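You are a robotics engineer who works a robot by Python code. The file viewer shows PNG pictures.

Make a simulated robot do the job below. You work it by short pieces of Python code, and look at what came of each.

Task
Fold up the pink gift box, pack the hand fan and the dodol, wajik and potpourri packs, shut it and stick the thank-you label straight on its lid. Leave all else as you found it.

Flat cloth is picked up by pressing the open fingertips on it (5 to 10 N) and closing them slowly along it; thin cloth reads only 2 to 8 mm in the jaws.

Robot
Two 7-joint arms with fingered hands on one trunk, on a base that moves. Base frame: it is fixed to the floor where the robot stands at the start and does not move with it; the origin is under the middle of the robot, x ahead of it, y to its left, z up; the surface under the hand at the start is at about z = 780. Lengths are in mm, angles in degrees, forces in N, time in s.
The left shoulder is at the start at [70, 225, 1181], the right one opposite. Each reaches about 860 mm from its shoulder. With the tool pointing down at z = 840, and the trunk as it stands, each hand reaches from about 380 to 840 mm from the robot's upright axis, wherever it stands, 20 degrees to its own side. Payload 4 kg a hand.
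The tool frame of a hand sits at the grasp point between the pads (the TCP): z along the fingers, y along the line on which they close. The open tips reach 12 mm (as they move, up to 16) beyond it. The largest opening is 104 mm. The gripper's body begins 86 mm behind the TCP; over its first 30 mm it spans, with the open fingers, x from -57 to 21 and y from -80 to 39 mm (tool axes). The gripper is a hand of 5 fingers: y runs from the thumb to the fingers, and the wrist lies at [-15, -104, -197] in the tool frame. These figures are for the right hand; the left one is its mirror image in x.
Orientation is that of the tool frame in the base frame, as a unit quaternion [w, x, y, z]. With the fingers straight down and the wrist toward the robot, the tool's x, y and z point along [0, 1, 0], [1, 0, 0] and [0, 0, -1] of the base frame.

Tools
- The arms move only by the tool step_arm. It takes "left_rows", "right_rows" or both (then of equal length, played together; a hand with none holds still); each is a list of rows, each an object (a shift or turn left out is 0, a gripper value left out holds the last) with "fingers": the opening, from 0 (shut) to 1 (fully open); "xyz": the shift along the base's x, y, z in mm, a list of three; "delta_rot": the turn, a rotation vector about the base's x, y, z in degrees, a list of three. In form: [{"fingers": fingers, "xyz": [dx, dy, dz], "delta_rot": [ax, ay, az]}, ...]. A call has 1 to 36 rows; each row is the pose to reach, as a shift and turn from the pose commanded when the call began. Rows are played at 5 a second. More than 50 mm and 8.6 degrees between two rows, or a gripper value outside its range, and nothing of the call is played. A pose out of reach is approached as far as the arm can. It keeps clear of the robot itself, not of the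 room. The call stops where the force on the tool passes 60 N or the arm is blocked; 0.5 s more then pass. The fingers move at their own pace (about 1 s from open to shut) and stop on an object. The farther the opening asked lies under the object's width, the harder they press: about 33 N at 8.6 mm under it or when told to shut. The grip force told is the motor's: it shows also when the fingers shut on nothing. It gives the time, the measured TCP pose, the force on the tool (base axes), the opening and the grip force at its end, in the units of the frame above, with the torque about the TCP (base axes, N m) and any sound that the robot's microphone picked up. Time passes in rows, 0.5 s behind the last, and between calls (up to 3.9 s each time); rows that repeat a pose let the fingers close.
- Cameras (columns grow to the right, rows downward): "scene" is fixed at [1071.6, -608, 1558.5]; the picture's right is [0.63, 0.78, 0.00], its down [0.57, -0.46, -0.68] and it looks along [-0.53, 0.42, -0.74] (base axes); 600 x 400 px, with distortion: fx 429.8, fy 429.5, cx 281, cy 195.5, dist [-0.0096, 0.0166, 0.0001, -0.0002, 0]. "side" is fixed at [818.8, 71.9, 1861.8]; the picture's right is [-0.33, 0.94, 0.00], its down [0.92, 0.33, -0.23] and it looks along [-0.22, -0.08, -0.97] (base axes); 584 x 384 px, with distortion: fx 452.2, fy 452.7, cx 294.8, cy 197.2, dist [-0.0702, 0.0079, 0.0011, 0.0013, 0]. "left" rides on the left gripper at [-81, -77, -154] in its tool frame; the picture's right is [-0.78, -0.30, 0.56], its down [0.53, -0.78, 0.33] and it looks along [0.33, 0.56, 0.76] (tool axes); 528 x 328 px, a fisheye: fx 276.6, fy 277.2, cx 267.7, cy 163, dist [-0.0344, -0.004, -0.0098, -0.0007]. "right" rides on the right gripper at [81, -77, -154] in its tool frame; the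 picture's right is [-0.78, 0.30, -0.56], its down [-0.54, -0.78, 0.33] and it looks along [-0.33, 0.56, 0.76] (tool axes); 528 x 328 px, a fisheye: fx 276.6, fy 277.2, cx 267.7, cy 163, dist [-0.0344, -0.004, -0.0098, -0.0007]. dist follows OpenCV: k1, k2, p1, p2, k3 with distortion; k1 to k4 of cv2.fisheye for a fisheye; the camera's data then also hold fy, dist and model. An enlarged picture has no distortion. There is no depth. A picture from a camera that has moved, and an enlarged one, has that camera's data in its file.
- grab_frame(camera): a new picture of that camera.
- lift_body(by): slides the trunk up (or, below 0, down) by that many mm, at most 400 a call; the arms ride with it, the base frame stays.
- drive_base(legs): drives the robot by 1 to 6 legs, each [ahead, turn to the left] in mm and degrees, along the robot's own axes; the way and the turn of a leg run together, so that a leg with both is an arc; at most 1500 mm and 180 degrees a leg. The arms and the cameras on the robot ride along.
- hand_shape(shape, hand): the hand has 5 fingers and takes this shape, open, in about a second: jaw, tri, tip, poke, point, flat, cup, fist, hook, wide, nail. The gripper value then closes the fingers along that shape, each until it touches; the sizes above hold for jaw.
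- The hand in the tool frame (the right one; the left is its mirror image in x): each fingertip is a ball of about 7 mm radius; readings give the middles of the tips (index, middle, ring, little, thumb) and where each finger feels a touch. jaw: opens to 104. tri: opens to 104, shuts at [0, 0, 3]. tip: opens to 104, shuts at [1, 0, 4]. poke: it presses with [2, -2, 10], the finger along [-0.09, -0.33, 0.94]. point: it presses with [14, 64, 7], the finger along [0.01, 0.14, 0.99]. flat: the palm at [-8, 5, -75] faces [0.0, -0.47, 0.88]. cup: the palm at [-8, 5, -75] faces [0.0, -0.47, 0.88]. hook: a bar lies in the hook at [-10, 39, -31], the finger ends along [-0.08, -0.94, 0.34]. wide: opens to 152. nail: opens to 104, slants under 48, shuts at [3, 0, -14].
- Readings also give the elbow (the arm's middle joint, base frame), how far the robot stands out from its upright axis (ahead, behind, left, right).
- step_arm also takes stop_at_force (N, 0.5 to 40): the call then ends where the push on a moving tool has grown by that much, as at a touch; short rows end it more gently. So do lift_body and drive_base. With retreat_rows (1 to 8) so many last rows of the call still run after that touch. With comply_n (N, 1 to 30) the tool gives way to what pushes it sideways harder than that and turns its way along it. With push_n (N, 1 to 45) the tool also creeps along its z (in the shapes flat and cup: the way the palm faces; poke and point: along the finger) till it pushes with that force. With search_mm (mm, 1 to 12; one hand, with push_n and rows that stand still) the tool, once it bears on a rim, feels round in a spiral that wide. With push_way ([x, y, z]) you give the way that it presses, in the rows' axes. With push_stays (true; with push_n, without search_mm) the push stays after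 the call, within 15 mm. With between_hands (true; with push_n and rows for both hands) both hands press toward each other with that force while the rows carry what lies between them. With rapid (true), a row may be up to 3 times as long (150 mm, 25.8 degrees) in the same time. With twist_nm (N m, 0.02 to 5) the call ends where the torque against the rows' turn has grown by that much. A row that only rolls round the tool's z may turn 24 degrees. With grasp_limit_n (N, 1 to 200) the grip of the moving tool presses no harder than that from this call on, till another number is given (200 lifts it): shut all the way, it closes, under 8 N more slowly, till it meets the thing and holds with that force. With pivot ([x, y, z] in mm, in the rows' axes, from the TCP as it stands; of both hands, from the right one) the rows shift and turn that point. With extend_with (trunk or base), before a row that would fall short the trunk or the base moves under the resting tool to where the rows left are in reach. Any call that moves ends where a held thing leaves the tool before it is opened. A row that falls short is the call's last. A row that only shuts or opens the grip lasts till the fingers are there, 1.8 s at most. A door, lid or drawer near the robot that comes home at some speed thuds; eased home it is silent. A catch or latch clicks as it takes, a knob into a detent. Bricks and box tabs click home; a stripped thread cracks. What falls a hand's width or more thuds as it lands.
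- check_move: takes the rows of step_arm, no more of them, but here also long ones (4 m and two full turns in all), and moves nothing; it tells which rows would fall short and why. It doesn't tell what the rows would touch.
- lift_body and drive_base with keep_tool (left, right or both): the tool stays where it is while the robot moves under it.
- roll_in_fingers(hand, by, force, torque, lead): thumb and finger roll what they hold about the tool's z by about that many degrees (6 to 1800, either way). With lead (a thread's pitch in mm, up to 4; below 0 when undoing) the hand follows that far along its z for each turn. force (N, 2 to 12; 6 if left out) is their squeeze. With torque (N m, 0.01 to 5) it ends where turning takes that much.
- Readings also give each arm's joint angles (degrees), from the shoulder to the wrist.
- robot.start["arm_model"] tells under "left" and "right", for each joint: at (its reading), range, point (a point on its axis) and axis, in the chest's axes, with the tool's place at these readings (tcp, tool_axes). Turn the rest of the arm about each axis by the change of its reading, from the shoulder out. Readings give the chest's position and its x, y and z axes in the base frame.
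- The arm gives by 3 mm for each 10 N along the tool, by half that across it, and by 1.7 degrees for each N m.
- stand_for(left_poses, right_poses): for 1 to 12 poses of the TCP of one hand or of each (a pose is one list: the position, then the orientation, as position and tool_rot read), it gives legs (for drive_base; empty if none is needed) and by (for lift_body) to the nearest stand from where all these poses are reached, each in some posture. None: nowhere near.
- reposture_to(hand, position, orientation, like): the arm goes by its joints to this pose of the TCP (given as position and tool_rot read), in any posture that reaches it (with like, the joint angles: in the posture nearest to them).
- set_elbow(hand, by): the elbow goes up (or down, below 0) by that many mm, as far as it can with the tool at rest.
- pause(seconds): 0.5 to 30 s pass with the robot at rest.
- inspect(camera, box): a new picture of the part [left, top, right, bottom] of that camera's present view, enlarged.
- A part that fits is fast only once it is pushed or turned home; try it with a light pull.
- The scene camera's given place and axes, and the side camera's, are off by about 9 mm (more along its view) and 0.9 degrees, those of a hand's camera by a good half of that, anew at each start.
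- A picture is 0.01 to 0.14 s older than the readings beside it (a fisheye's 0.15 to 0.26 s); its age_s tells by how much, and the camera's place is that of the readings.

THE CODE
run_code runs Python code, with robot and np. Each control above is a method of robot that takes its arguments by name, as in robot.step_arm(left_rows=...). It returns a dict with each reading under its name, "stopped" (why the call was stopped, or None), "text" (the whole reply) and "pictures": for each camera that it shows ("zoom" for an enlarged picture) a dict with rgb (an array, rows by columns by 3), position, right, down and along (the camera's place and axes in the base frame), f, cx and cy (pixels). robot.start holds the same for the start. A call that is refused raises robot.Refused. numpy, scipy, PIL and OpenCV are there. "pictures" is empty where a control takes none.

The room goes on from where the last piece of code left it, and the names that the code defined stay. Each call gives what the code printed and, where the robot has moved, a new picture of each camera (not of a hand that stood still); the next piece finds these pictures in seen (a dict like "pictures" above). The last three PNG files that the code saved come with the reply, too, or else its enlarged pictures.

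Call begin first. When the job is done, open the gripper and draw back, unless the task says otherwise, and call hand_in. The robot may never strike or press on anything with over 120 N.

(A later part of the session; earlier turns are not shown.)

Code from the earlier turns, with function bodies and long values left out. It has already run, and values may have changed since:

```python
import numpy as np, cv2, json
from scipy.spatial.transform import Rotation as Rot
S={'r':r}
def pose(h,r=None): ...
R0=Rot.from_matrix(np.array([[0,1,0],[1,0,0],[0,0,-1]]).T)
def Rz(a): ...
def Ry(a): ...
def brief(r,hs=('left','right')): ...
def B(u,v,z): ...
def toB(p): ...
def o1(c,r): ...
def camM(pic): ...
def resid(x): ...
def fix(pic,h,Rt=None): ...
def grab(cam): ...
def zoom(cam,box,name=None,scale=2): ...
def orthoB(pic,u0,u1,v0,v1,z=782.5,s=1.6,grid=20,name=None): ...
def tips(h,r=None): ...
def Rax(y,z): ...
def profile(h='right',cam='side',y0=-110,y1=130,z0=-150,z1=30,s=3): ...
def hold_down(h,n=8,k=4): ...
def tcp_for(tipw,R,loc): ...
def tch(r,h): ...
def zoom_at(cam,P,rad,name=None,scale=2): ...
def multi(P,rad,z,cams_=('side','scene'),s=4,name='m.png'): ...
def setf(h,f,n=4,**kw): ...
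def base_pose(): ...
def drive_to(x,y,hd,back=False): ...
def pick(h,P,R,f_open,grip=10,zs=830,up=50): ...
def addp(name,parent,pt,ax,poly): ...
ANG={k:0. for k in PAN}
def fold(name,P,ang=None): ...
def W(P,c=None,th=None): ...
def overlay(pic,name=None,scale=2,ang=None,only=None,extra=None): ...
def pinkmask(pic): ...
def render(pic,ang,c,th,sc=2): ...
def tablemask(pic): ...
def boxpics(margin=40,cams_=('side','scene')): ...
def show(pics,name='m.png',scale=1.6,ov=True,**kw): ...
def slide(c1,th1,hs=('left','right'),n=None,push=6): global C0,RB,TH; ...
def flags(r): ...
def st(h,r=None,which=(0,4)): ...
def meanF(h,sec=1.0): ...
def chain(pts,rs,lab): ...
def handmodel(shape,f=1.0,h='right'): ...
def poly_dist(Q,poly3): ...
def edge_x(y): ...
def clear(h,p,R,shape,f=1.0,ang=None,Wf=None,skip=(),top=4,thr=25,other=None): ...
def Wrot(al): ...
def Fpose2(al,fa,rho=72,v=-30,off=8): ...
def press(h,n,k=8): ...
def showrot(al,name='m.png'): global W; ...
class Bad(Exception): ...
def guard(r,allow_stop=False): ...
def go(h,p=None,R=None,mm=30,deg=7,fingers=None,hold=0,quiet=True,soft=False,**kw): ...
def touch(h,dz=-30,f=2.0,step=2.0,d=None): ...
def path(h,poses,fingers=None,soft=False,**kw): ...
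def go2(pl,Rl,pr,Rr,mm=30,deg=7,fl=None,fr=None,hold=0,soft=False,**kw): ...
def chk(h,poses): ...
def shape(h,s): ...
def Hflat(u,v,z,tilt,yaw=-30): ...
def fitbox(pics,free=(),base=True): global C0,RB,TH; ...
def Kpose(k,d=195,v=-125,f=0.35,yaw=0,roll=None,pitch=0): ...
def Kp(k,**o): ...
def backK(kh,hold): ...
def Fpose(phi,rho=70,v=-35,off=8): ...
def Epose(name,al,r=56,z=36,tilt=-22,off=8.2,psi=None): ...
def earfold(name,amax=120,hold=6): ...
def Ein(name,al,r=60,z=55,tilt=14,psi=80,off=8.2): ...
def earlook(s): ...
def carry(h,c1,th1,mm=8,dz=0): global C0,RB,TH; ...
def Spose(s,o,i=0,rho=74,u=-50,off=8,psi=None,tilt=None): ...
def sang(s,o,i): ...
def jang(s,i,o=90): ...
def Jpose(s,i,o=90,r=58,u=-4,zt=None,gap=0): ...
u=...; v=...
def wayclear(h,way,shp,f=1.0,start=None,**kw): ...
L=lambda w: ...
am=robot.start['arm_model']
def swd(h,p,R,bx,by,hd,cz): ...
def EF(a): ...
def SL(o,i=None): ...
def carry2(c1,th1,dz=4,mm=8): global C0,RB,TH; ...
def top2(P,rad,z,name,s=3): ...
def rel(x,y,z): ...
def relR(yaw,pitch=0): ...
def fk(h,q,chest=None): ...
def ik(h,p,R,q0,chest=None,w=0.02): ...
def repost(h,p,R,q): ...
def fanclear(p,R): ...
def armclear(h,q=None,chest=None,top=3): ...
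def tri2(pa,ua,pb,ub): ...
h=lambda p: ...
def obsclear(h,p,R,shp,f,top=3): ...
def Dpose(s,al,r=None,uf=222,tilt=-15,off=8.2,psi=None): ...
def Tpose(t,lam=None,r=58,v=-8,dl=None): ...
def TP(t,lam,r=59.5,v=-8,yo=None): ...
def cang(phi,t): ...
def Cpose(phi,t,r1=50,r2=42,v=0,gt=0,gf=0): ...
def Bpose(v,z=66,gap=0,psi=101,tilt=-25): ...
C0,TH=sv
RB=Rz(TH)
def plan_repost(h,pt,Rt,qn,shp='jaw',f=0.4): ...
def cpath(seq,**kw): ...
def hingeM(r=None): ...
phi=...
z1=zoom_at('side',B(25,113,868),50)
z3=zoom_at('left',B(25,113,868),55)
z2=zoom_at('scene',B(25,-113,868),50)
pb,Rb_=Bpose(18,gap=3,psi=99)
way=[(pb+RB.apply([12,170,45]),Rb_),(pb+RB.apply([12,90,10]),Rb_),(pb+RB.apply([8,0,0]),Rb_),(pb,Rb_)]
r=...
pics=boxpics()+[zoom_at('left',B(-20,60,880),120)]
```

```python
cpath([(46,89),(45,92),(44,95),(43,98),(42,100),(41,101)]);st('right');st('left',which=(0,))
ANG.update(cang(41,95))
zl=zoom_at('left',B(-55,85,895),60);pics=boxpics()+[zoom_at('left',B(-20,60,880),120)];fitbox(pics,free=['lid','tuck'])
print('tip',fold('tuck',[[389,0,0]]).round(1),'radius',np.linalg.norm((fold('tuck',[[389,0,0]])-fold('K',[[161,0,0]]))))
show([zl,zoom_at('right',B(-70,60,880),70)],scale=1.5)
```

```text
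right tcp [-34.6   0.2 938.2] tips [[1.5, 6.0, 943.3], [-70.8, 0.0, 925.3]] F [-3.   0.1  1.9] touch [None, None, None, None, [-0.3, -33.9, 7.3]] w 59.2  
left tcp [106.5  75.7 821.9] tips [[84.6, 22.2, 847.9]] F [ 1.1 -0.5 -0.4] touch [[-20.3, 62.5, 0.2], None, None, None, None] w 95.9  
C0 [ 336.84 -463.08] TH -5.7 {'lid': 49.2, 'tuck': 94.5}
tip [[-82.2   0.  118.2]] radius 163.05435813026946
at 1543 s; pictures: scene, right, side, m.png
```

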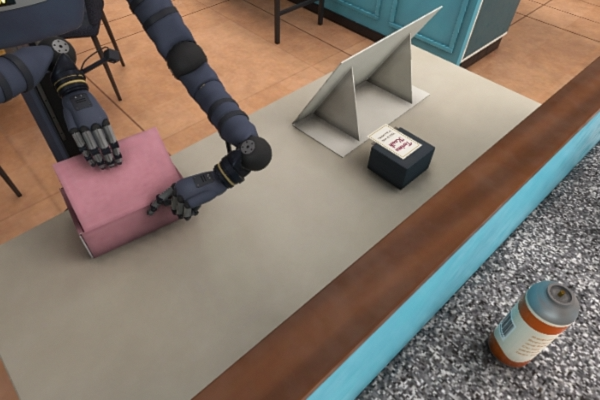

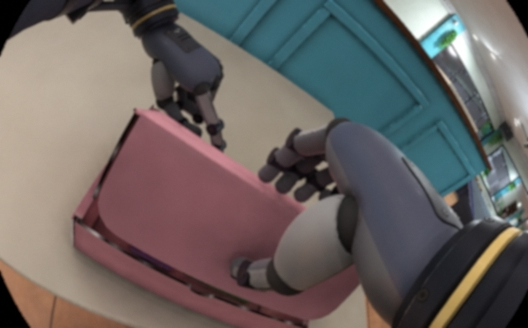

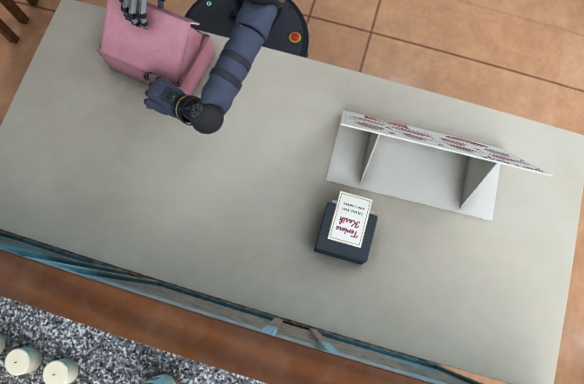

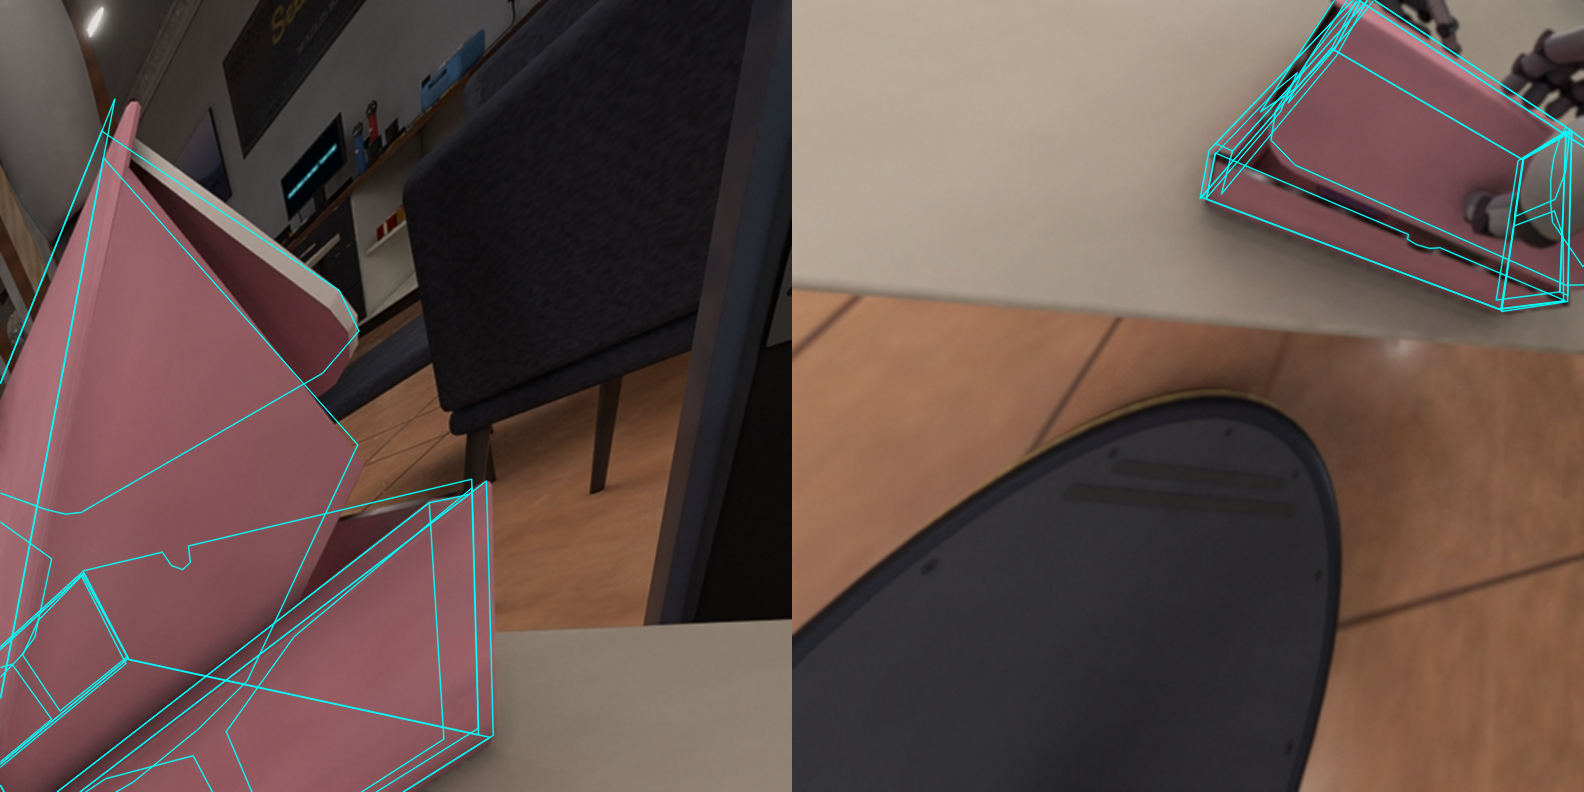

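```python
cpath([(39,104),(37,107),(35.5,109.5),(34,111)]);st('right')
z0=zoom_at('left',B(-62,85,880),40)
cpath([(33,111),(31.5,111),(30,111),(28.5,110),(27,108)],stop_at_force=6);st('right')
z1=zoom_at('left',B(-62,85,880),40)
if not S['r']['stopped']: cpath([(25.5,106),(24,104),(23,102)],stop_at_force=6);st('right')
st('left',which=(0,))
show([z0,z1,zoom_at('left',B(-62,85,880),40)],ov=False,scale=1.1);zoom_at('right',B(-75,30,865),45,'a.png')
```

```text
right tcp [-36.6   1.3 920.8] tips [[-7.1, 6.8, 931.4], [-65.7, -0.2, 902.6]] F [-2.5 -0.9  2.9] touch [None, None, [-28.3, 22.9, 2.8], None, [-0.7, -28.6, 7.0]] w 49.7  
right tcp [-45.8  -0.3 904.3] tips [[-15.2, 5.3, 919.3], [-74.5, -0.9, 882.7]] F [-3.5 -0.5  3.4] touch [None, None, None, None, [0.7, -30.6, 7.8]] w 53.8  
right tcp [-47.2  -0.  901. ] tips [[-15.3, 6.1, 916.7], [-76.3, -0.1, 878.4]] F [-0.5  0.3  1.4] touch [[5.3, 30.4, 6.8], [-11.1, 29.9, 7.7], None, None, [0.0, -32.3, 7.9]] w 57.6  
left tcp [107.1  76.2 822. ] tips [[84.7, 22.2, 848.1]] F [ 1.5 -0.1 -0.2] touch [[-20.4, 64.3, 1.4], None, None, None, None] w 0.0
at 1547 s; pictures: scene, right, left, side, m.png, a.png
```

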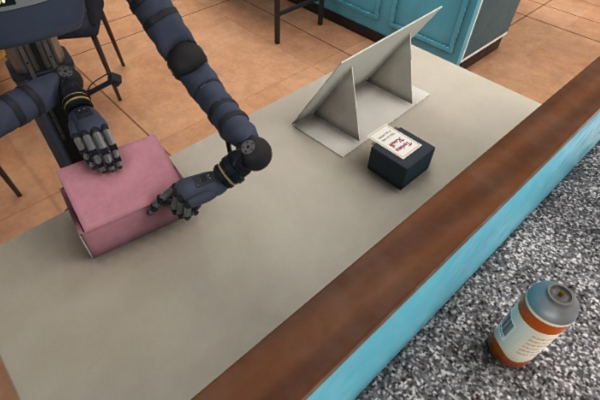

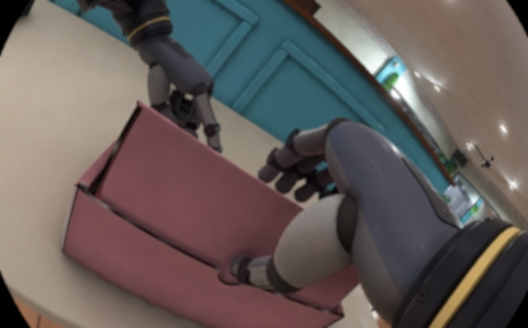

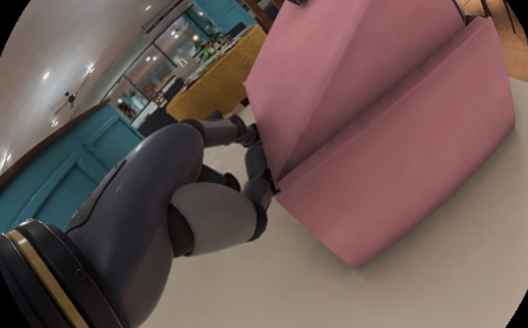

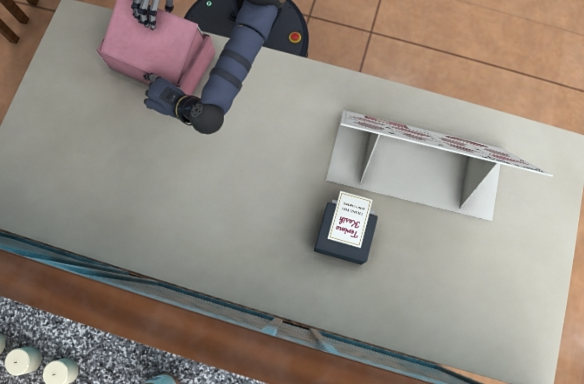

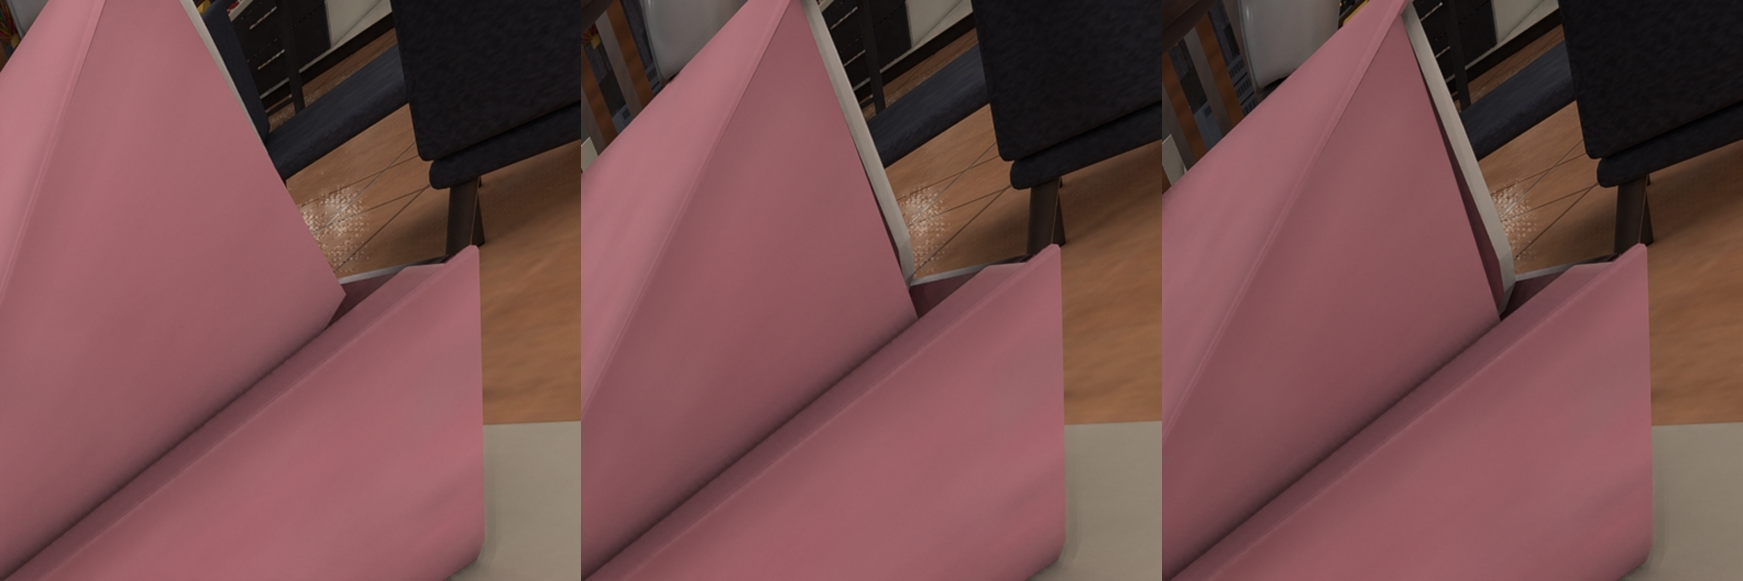

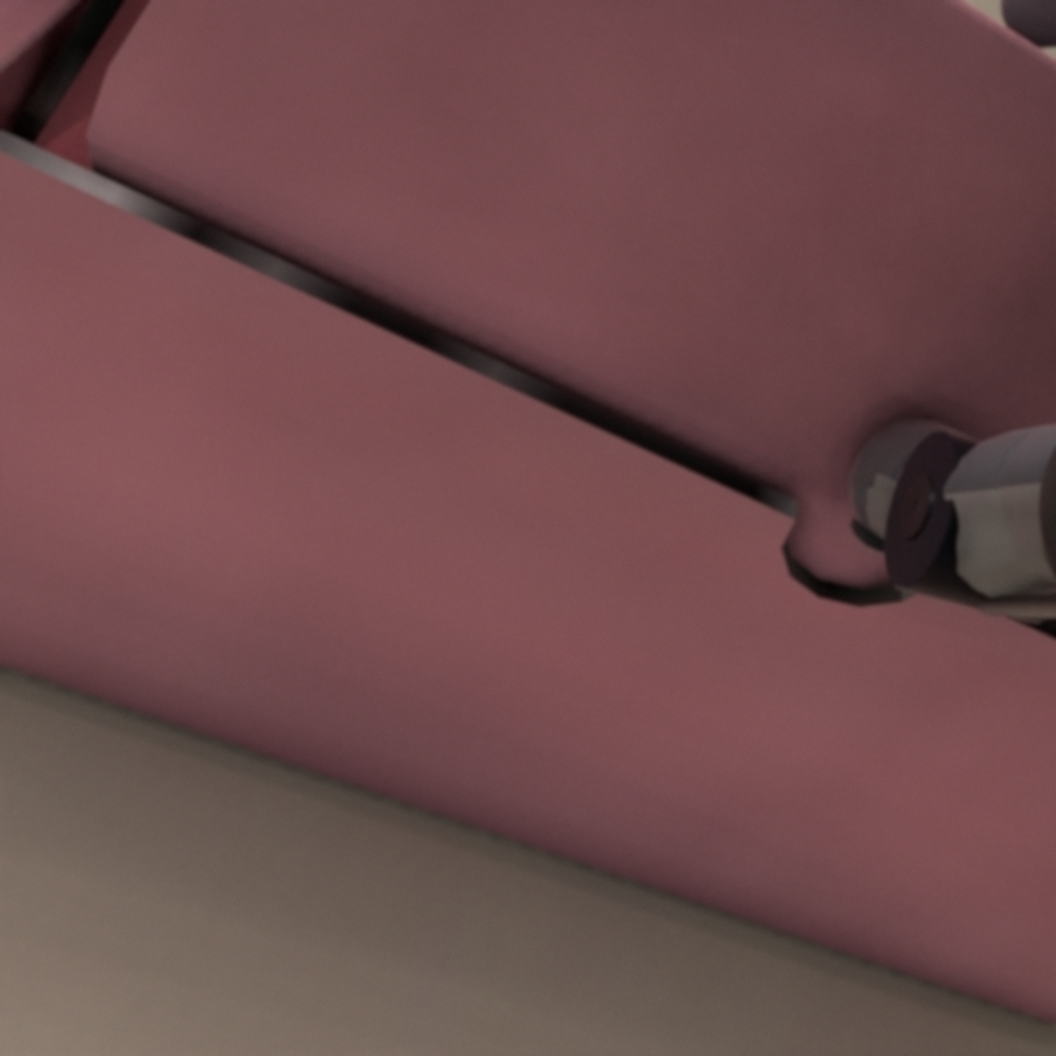

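```python
def Lpose(phi,f,pitch,r2=40,v=0,gf=0):
    Pf=W(fold('lid',[[310-r2,v,-8.2-gf]],cang(phi,90)))[0];R=RB*Ry(pitch)*R0
    return tcp_for(Pf,R,[0,7+52*f,3.5]),R,f
pi0=Cpose(23,102)[3];f0=Cpose(23,102)[2]
seq=[(22.5-0.5*k,f0+(0.9-f0)*k/6,pi0+(-15-pi0)*k/6) for k in range(1,7)]+[(phi,0.9,-15) for phi in np.arange(17,3,-2.)]
J=[Lpose(*x) for x in seq]
print([clear('right',j[0],j[1],'jaw',j[2],ang=cang(x[0],95),skip=('ixT','miT','riT'),top=1) for j,x in zip(J,seq)][::2])
path('right',[j[:2] for j in J],fingers=[j[2] for j in J],soft=True);st('right');print(hingeM())
for phi in(3,1.5,0):
    if S['r']['stopped']: break
    j=Lpose(phi,0.9,-15);path('right',[j[:2]]*3,soft=True);print(phi,np.round(RB.inv().apply(S['r']['right_mean force']),1),toB(tips('right')[0]))
    if S['r']['right_mean force'][2]>9: break
ANG.update(cang(0,88))
show([zoom_at('left',B(-40,90,865),60),zoom_at('right',B(-60,60,865),60),zoom_at('scene',B(0,0,865),130)],ov=False,scale=1.1)
```

```text
[[(4, 'tuck', 'thT')], [(5, 'lid', 'ix2')], [(5, 'lid', 'ix2')], [(5, 'lid', 'ix2')], [(6, 'lid', 'ix2')], [(6, 'lid', 'ix2')], [(7, 'lid', 'ix2')]]
right tcp [-85.4  -0.7 873.3] tips [[-31.2, 5.1, 883.8], [-137.5, -0.5, 856.5]] F [ 1.  -0.3  2. ] touch [[6.1, 52.5, 10.4], [-10.6, 55.5, 11.3], None, None, None] w 96.1  
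0.23
3 [ 0.1 -0.8  1.9] [-29.1   5.  880.2]
1.5 [-0.6 -0.4  1.3] [-29.6   5.8 876.6]
0 [ 0.2 -0.4  1.4] [-31.7   7.8 873.3]
at 1552 s; pictures: scene, right, left, side, m.png
```

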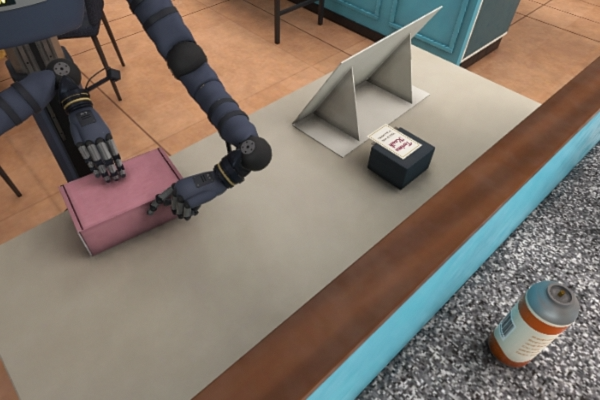

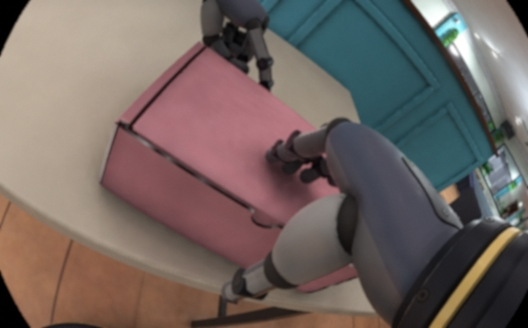

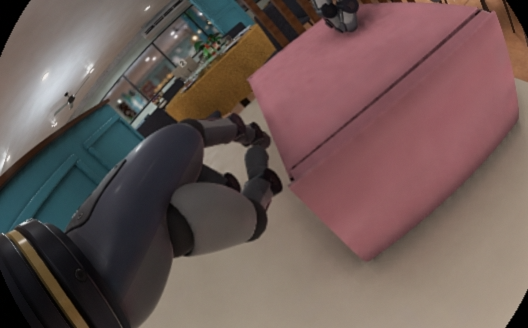

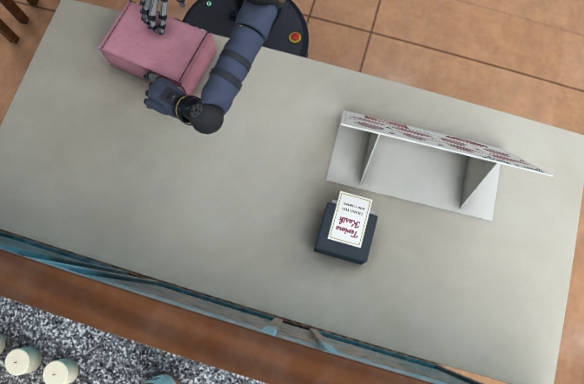

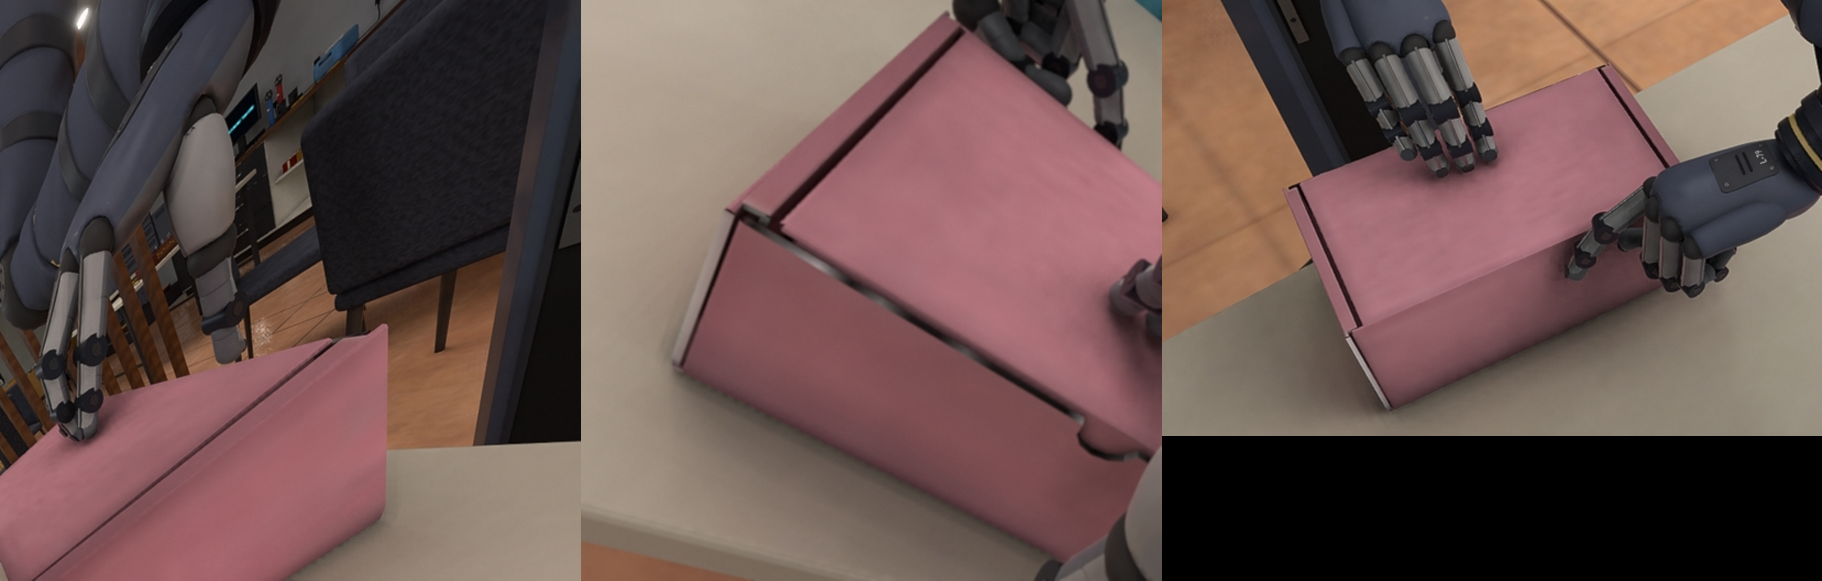

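```python
touch('right',-6,3.5,0.7);st('right')
print(meanF('right',30),meanF('right',30));st('right')
za=zoom_at('left',B(-45,100,865),35)
p,R=pose('right')
for dz in(1,2,3,4,6):
    go('right',p+[0,0,dz],R,mm=2);print(dz,meanF('right',0.6),tch(S['r'],'right') is not None,toB(tips('right')[0]))
go('right',p+[0,0,35],R,mm=6);meanF('right',5)
show([za,zoom_at('left',B(-45,100,865),35),zoom_at('right',B(-60,70,865),50)],ov=False,scale=1.1)
```

```text
right tcp [-85.2   0.2 860.5] tips [[-31.6, 6.6, 870.0], [-137.4, 0.1, 844.1]] F [-0.7  0.1  2. ] touch [None, [-10.7, 54.9, 12.0], None, None, None] w 94.8 stopped in row 9 (right hand): the force on the tool changed 
[-0.01 -0.01  0.22] [ 0.01 -0.01  0.25]
right tcp [-84.5   0.2 861.1] tips [[-30.9, 6.5, 870.6], [-136.8, 0.0, 844.8]] F [-0.  -0.6 -0.4] touch None w 94.9  
1 [0.3  0.28 0.21] False [-31.6   7.7 871.1]
2 [-0.18  0.11 -0.22] False [-31.4   6.7 871.5]
3 [-0.19  0.04 -0.01] False [-30.3   5.9 874.2]
4 [ 0.09 -0.   -0.05] False [-32.1   7.3 875.3]
6 [-0.04  0.25 -0.18] False [-31.2   6.3 877.3]
at 1627 s; pictures: scene, right, side, m.png
```

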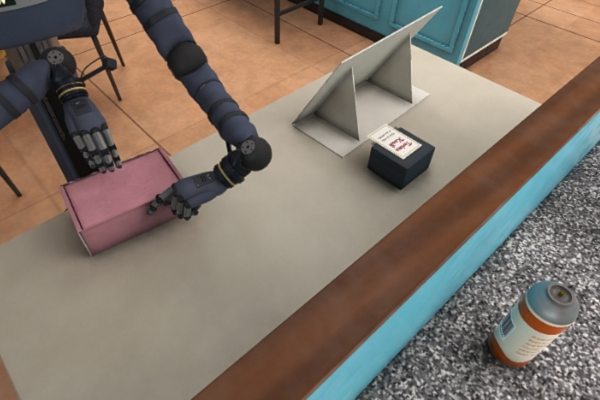

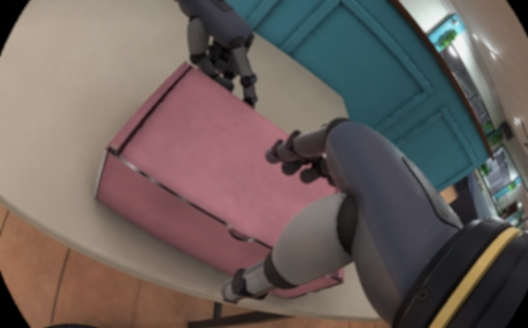

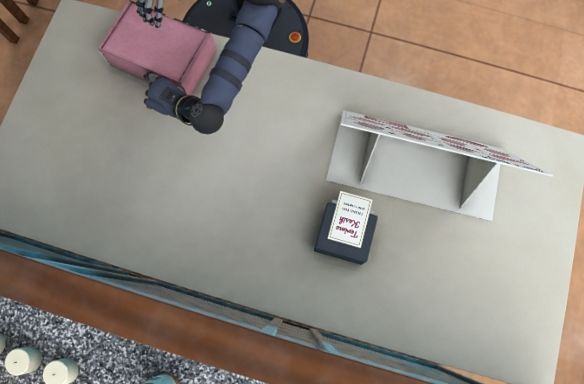

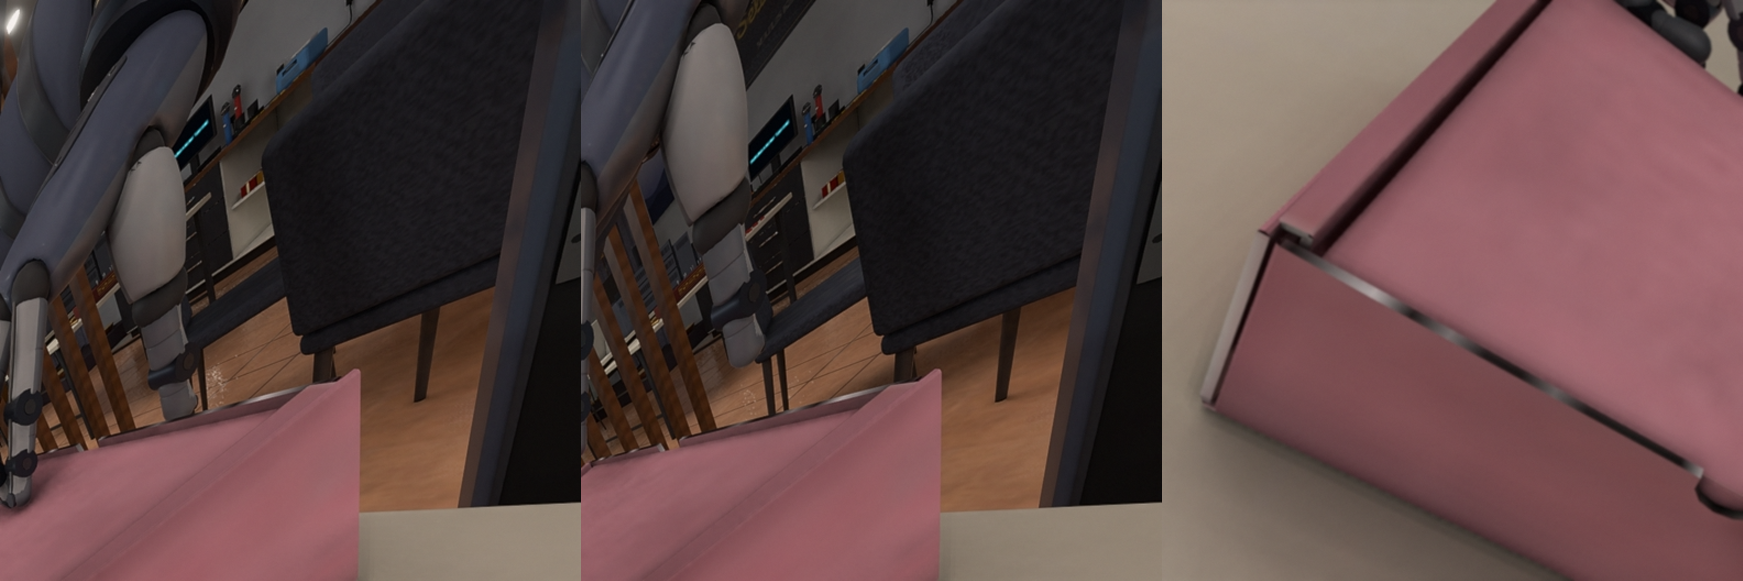

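```python
import inspect as _i, time
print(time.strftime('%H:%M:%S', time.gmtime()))
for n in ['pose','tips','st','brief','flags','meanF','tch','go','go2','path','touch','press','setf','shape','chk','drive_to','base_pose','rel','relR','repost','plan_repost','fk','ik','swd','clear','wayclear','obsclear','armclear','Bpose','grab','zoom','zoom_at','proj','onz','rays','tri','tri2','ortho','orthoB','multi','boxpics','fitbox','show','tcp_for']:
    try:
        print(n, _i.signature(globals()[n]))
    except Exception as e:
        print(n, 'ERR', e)
st()
print(S['r']['text'])
```

```text
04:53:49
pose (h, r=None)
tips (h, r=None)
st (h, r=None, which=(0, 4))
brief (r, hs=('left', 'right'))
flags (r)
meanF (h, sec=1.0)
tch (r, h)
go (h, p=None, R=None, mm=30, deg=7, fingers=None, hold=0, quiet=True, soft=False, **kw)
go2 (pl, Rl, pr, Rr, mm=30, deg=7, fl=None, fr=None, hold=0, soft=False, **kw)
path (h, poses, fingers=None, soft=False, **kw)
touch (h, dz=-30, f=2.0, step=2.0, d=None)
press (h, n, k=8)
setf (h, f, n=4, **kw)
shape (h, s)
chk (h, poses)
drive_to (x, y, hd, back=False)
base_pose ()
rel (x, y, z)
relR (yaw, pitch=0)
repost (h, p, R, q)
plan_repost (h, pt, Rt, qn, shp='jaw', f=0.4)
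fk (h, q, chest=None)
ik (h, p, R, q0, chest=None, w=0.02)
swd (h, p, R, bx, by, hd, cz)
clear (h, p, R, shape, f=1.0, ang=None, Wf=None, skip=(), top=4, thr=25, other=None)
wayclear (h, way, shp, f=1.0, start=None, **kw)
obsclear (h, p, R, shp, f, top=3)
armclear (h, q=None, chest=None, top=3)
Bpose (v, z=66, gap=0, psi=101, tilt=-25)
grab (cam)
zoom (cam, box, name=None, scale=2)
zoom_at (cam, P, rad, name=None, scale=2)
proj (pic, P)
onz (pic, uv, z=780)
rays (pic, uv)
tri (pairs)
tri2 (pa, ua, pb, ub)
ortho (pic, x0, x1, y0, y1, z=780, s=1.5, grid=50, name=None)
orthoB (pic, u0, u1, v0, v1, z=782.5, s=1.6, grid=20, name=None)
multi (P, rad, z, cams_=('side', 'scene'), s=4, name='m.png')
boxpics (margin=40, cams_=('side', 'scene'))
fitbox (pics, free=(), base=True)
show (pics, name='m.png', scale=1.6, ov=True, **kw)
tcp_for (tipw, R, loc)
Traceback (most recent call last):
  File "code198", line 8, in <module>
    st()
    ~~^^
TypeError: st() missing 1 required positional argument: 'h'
at 1627 s; pictures: none, as the robot has not moved
```

```python
print(S['r']['text'])
for hh in ('left','right'):
    p,R=pose(hh); print(hh,p.round(1),toB(p).round(1)); print(R.round(3))
p,R=pose('left')
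u=RB[:,0]; v=RB[:,1]
go('left',p+8*u,R,mm=4)
p,R=pose('left')
go('left',p+120*v+np.array([0,0,45.]),R,mm=15)
p,R=pose('right')
go('right',p+np.array([0,0,60.]),R,mm=15)
print(S['r']['text'])
```

```text
t: 1627.2
left_position: [450.2, -397.6, 821.7]
left_tool_rot: [0.215, 0.968, -0.125, -0.028]
left_wrist_force: [0.2, -0.4, 0.0]
left_mean force: [-0.13, 0.0, 0.07]
left_moment: [0.01, 0.02, 0.03]
left_grip_width: 95.8
left_gripper_force: 0.1
left_shape: point
left_fingertips: [[-14.2, 63.0, -0.6], [10.5, -7.1, -57.0], [25.2, -9.9, -63.1], [37.3, -10.2, -67.3], [-17.2, 31.6, -27.5]]
left_joint angles: [37.6, 11.4, -13.3, 46.2, 78.3, -93.5, -100.6]
left_elbow: [205.3, -199.8, 1017.1]
right_position: [251.8, -453.5, 894.0]
right_tool_rot: [0.094, 0.733, 0.668, 0.087]
right_wrist_force: [-0.4, -0.5, 0.9]
right_mean force: [0.02, -0.13, 0.0]
right_moment: [0.04, 0.03, 0.02]
right_grip_width: 94.9
right_gripper_force: 0.1
right_shape: jaw
right_fingertips: [[5.9, 54.3, 4.5], [-10.7, 54.1, 3.6], [-27.8, 55.3, 0.8], [-42.6, 53.8, -16.9], [0.2, -54.7, 2.5]]
right_joint angles: [37.4, 12.2, -94.0, 122.0, -16.2, -110.2, 88.7]
right_elbow: [142.0, -758.2, 1002.5]
trunk travel left (down, up): [-757.0, 183.0]
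robot x, y, heading: [-102.5, -462.0, -4.6]
stands out: [634.0, 270.0, 347.0, 340.0]
chest position: [-101.0, -460.3, 1260.8]
chest axes: [[0.9962, -0.087, -0.0002], [0.087, 0.9962, -0.0001], [0.0002, 0.0, 1.0]]
left [ 450.2 -397.6  821.7] [106.2  76.5 821.7]
Traceback (most recent call last):
  File "code199", line 3, in <module>
    p,R=pose(hh); print(hh,p.round(1),toB(p).round(1)); print(R.round(3))
                                                              ^^^^^^^
AttributeError: 'scipy.spatial.transform._rotation.Rotation' object has no attribute 'round'
at 1627 s; pictures: none, as the robot has not moved
```

```python
print(type(RB))
u=B(1,0,0)-B(0,0,0); v=B(0,1,0)-B(0,0,0); print(u,v)
p,R=pose('left')
go('left',p+8*u,R,mm=4)
p,R=pose('left')
go('left',p+120*v+np.array([0,0,45.]),R,mm=15)
p,R=pose('right')
go('right',p+np.array([0,0,60.]),R,mm=15)
print(S['r']['text'])
```

```text
<class 'scipy.spatial.transform._rotation.Rotation'>
[ 0.99 -0.1   0.  ] [0.1  0.99 0.  ]
t: 1632.0
left_position: [470.2, -279.2, 866.5]
left_tool_rot: [0.216, 0.968, -0.124, -0.027]
left_wrist_force: [0.2, 0.1, 0.9]
left_moment: [-0.03, -0.01, 0.01]
left_grip_width: 95.8
left_gripper_force: 0.1
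left_shape: point
left_fingertips: [[-14.2, 63.0, -0.6], [10.5, -7.1, -57.0], [25.2, -9.9, -63.1], [37.3, -10.2, -67.3], [-17.2, 31.6, -27.5]]
left_joint angles: [43.5, 21.3, -9.7, 40.5, 81.3, -104.5, -104.9]
left_elbow: [224.6, -146.0, 1050.4]
right_position: [253.3, -456.5, 956.2]
right_tool_rot: [0.092, 0.733, 0.669, 0.086]
right_wrist_force: [0.3, -0.1, -0.6]
right_moment: [0.03, 0.0, 0.0]
right_grip_width: 94.9
right_gripper_force: 0.1
right_shape: jaw
right_fingertips: [[5.9, 54.3, 4.5], [-10.7, 54.1, 3.6], [-27.8, 54.2, 1.5], [-42.6, 53.8, -16.9], [0.2, -54.7, 2.5]]
right_joint angles: [28.7, 8.1, -80.0, 129.1, -23.5, -115.2, 69.2]
right_elbow: [107.0, -732.5, 973.2]
right joints allow a turn about the tool's z of: [20.0, -300.0]
trunk travel left (down, up): [-757.0, 183.0]
robot x, y, heading: [-102.5, -462.0, -4.6]
stands out: [645.0, 270.0, 456.0, 324.0]
chest position: [-101.0, -460.1, 1260.6]
chest axes: [[0.9962, -0.087, -0.0002], [0.087, 0.9962, -0.0002], [0.0002, 0.0002, 1.0]]
at 1632 s; pictures: scene, right, left, side
```

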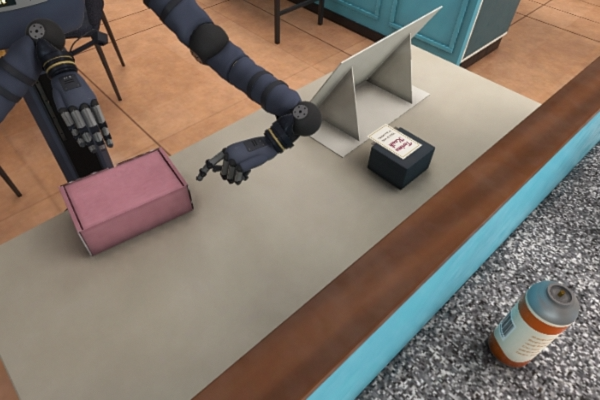

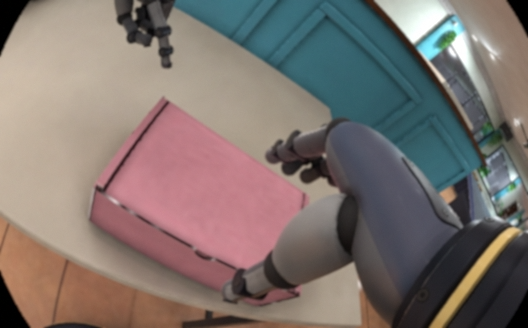

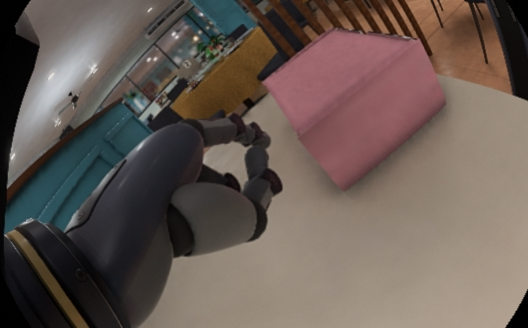

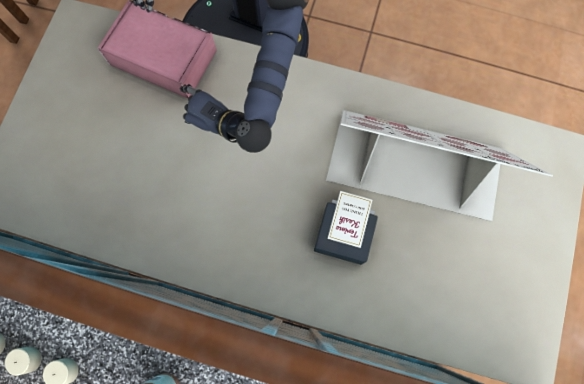

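```python
print(ANG)
ps=boxpics()
try:
    print(fitbox(ps+[grab('left'),grab('right')]))
except Exception as e:
    print('ERR',e)
print(C0,TH)
show(ps,name='m.png')
a=zoom_at('side',np.array([600,139,853.]),110,name='a.png',scale=1)
b=zoom_at('scene',np.array([600,139,830.]),110,name='b.png',scale=1)
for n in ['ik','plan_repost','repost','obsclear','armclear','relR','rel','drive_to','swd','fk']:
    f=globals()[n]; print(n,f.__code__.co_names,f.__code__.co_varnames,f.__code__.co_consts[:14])
```

```text
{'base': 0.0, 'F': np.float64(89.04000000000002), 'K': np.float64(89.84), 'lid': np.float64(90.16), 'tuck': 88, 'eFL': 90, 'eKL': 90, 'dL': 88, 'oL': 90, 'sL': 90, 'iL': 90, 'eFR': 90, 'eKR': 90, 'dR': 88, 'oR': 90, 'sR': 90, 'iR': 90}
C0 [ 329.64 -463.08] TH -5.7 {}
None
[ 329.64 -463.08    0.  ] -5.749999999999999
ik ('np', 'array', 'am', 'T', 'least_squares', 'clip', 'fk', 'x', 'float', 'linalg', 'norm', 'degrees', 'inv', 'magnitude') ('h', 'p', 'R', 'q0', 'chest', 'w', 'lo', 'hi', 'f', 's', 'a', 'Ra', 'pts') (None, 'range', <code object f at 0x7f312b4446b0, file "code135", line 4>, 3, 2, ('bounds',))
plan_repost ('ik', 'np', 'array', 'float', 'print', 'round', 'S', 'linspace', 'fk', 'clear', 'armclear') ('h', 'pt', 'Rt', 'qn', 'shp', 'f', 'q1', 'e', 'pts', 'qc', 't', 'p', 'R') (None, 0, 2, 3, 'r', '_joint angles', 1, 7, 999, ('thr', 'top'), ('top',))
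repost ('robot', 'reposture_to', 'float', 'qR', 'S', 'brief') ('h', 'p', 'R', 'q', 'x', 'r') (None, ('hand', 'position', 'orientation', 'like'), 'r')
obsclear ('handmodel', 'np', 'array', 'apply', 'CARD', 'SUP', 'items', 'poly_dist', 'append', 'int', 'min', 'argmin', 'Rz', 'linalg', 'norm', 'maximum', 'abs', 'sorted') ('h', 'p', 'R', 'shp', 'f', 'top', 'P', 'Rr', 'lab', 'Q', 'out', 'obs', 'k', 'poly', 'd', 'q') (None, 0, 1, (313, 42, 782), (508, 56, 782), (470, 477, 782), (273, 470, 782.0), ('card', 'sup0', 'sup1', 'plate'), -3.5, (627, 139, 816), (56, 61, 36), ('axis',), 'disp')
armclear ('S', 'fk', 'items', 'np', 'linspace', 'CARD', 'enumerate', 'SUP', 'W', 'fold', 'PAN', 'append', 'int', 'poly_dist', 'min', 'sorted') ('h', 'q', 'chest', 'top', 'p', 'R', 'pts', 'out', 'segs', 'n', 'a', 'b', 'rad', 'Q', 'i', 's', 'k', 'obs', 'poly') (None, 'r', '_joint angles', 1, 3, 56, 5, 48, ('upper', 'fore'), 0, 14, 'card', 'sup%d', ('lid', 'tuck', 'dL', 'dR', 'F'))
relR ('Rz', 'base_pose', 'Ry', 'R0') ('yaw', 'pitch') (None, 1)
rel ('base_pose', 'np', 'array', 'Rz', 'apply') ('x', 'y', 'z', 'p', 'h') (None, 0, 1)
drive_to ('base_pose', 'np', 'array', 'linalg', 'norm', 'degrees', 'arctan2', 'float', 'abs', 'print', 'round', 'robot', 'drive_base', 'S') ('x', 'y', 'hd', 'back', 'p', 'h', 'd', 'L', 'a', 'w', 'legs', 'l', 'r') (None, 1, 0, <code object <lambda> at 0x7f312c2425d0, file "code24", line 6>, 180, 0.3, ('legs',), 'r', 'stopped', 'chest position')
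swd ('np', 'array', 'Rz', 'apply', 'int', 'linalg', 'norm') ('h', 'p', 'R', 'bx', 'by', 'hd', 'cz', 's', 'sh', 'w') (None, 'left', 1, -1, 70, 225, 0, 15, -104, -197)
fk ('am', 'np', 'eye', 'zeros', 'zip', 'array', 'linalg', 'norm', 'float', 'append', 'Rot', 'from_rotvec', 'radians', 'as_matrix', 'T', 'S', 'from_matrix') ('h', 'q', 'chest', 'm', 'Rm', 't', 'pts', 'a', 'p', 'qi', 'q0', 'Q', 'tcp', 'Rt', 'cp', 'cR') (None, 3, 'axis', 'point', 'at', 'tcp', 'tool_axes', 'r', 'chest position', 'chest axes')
at 1632 s; pictures: m.png, a.png, b.png
```

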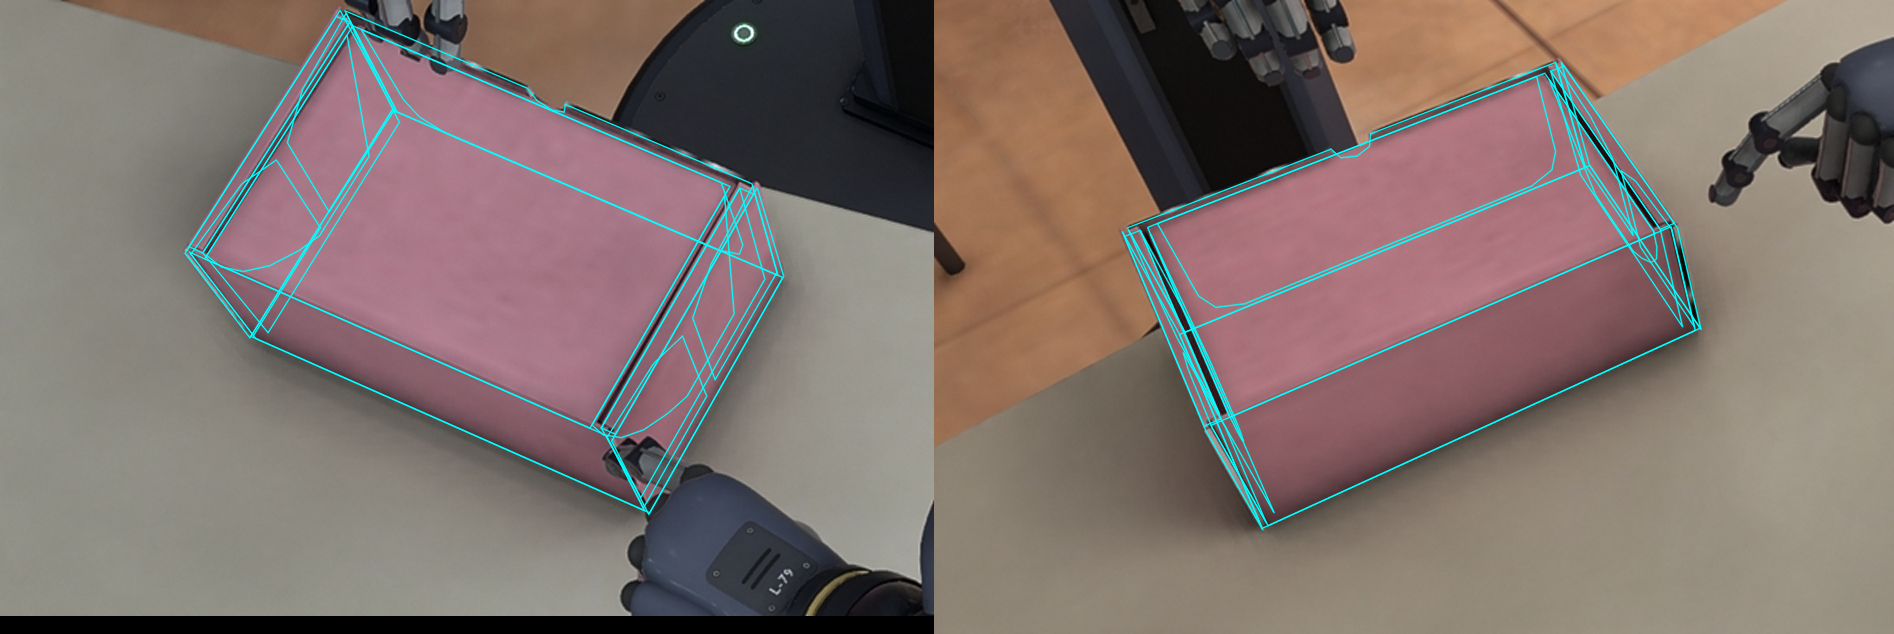

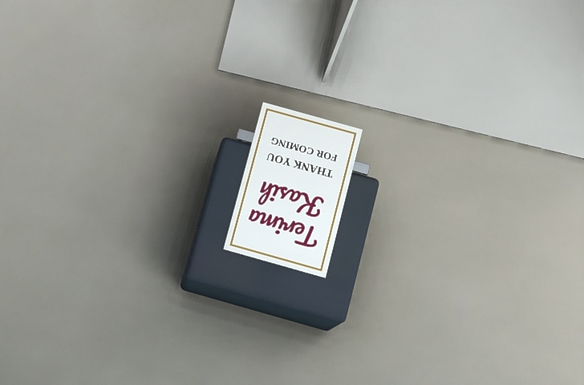

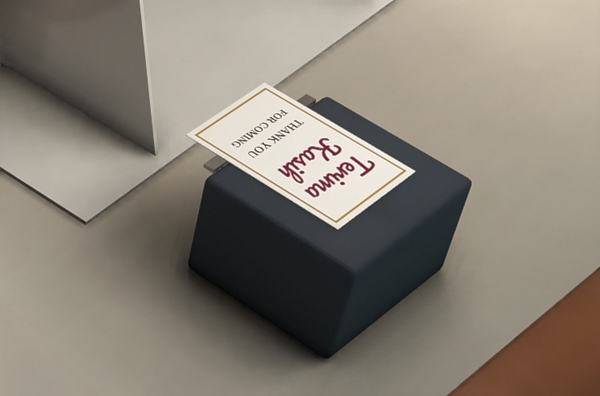

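```python
def Rlab(psi,tilt=0,ax=0):
    # tool z horizontal at heading psi, y down; tilt: far end (heading ax) goes down
    z=np.array([np.cos(np.radians(psi)),np.sin(np.radians(psi)),0]); y=np.array([0,0,-1.]); x=np.cross(y,z)
    R=Rot.from_matrix(np.c_[x,y,z])
    a=np.array([-np.sin(np.radians(ax)),np.cos(np.radians(ax)),0])
    return Rot.from_rotvec(np.radians(tilt)*a)*R
print([j['range'] for j in (am['right']['joints'] if 'joints' in am['right'] else [])] or am['right'].keys())
print(am['right'])
rng=np.random.default_rng(0)
def chest_of(bx,by,hd,cz): return (np.array([bx,by,cz]),Rz(hd).as_matrix())
pg=np.array([552,134,853.5])
for stand in [(-20,-130,25,1200),(-10,-50,10,1200),(-10,30,0,1200),(-10,30,0,1300),(-10,100,-5,1260)]:
    print(stand,'swd',swd('right',pg,Rlab(85),*stand))
    sols=[]
    for k in range(12):
        q0=np.array([37,12,-60,90,0,0,0.])+rng.normal(0,1,7)*np.array([20,15,30,20,70,70,70])
        q,e,pts=ik('right',pg,Rlab(85),q0,chest=chest_of(*stand))
        if e[0]<3 and e[1]<1: sols.append(q)
    for q in sols[:5]: print('  ',np.round(q), np.round(fk('right',q,chest_of(*stand))[2][3]))
```

```text
dict_keys(['at', 'range', 'point', 'axis', 'slides', 'tcp', 'tool_axes'])
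{'at': [48.03, 65.86, -42.67, 137.01, 52.04, -88.65, 58.99], 'range': [[-66.0, 170.0], [-23.0, 147.0], [-147.0, 147.0], [2.0, 144.0], [-164.0, 164.0], [-115.0, 115.0], [-172.0, 172.0]], 'point': [[69.8, -154.9, 0.1], [69.8, -224.9, 0.1], [99.9, -315.2, -27.0], [189.2, -520.5, -87.4], [249.5, -443.9, -60.4], [339.4, -263.4, 0.9], [372.5, -263.4, -43.0]], 'axis': [[0.0, -1.0, 0.0001], [-0.6686, -0.0001, -0.7436], [0.3041, -0.9126, -0.2733], [-0.0459, -0.3006, 0.9526], [0.4263, 0.8565, 0.2908], [0.6841, -0.5156, 0.5159], [0.6017, -0.0009, -0.7987]], 'slides': [False, False, False, False, False, False, False], 'tcp': [443.8, -248.6, -196.3], 'tool_axes': [[0.0009, 1.0, -0.0004], [1.0, -0.0009, -0.0002], [-0.0002, -0.0004, -1.0]]}
(-20, -130, 25, 1200) swd 513
Traceback (most recent call last):
  File "code202", line 18, in <module>
    if e[0]<3 and e[1]<1: sols.append(q)
       ~^^^
TypeError: 'float' object is not subscriptable
at 1632 s; pictures: none, as the robot has not moved
```

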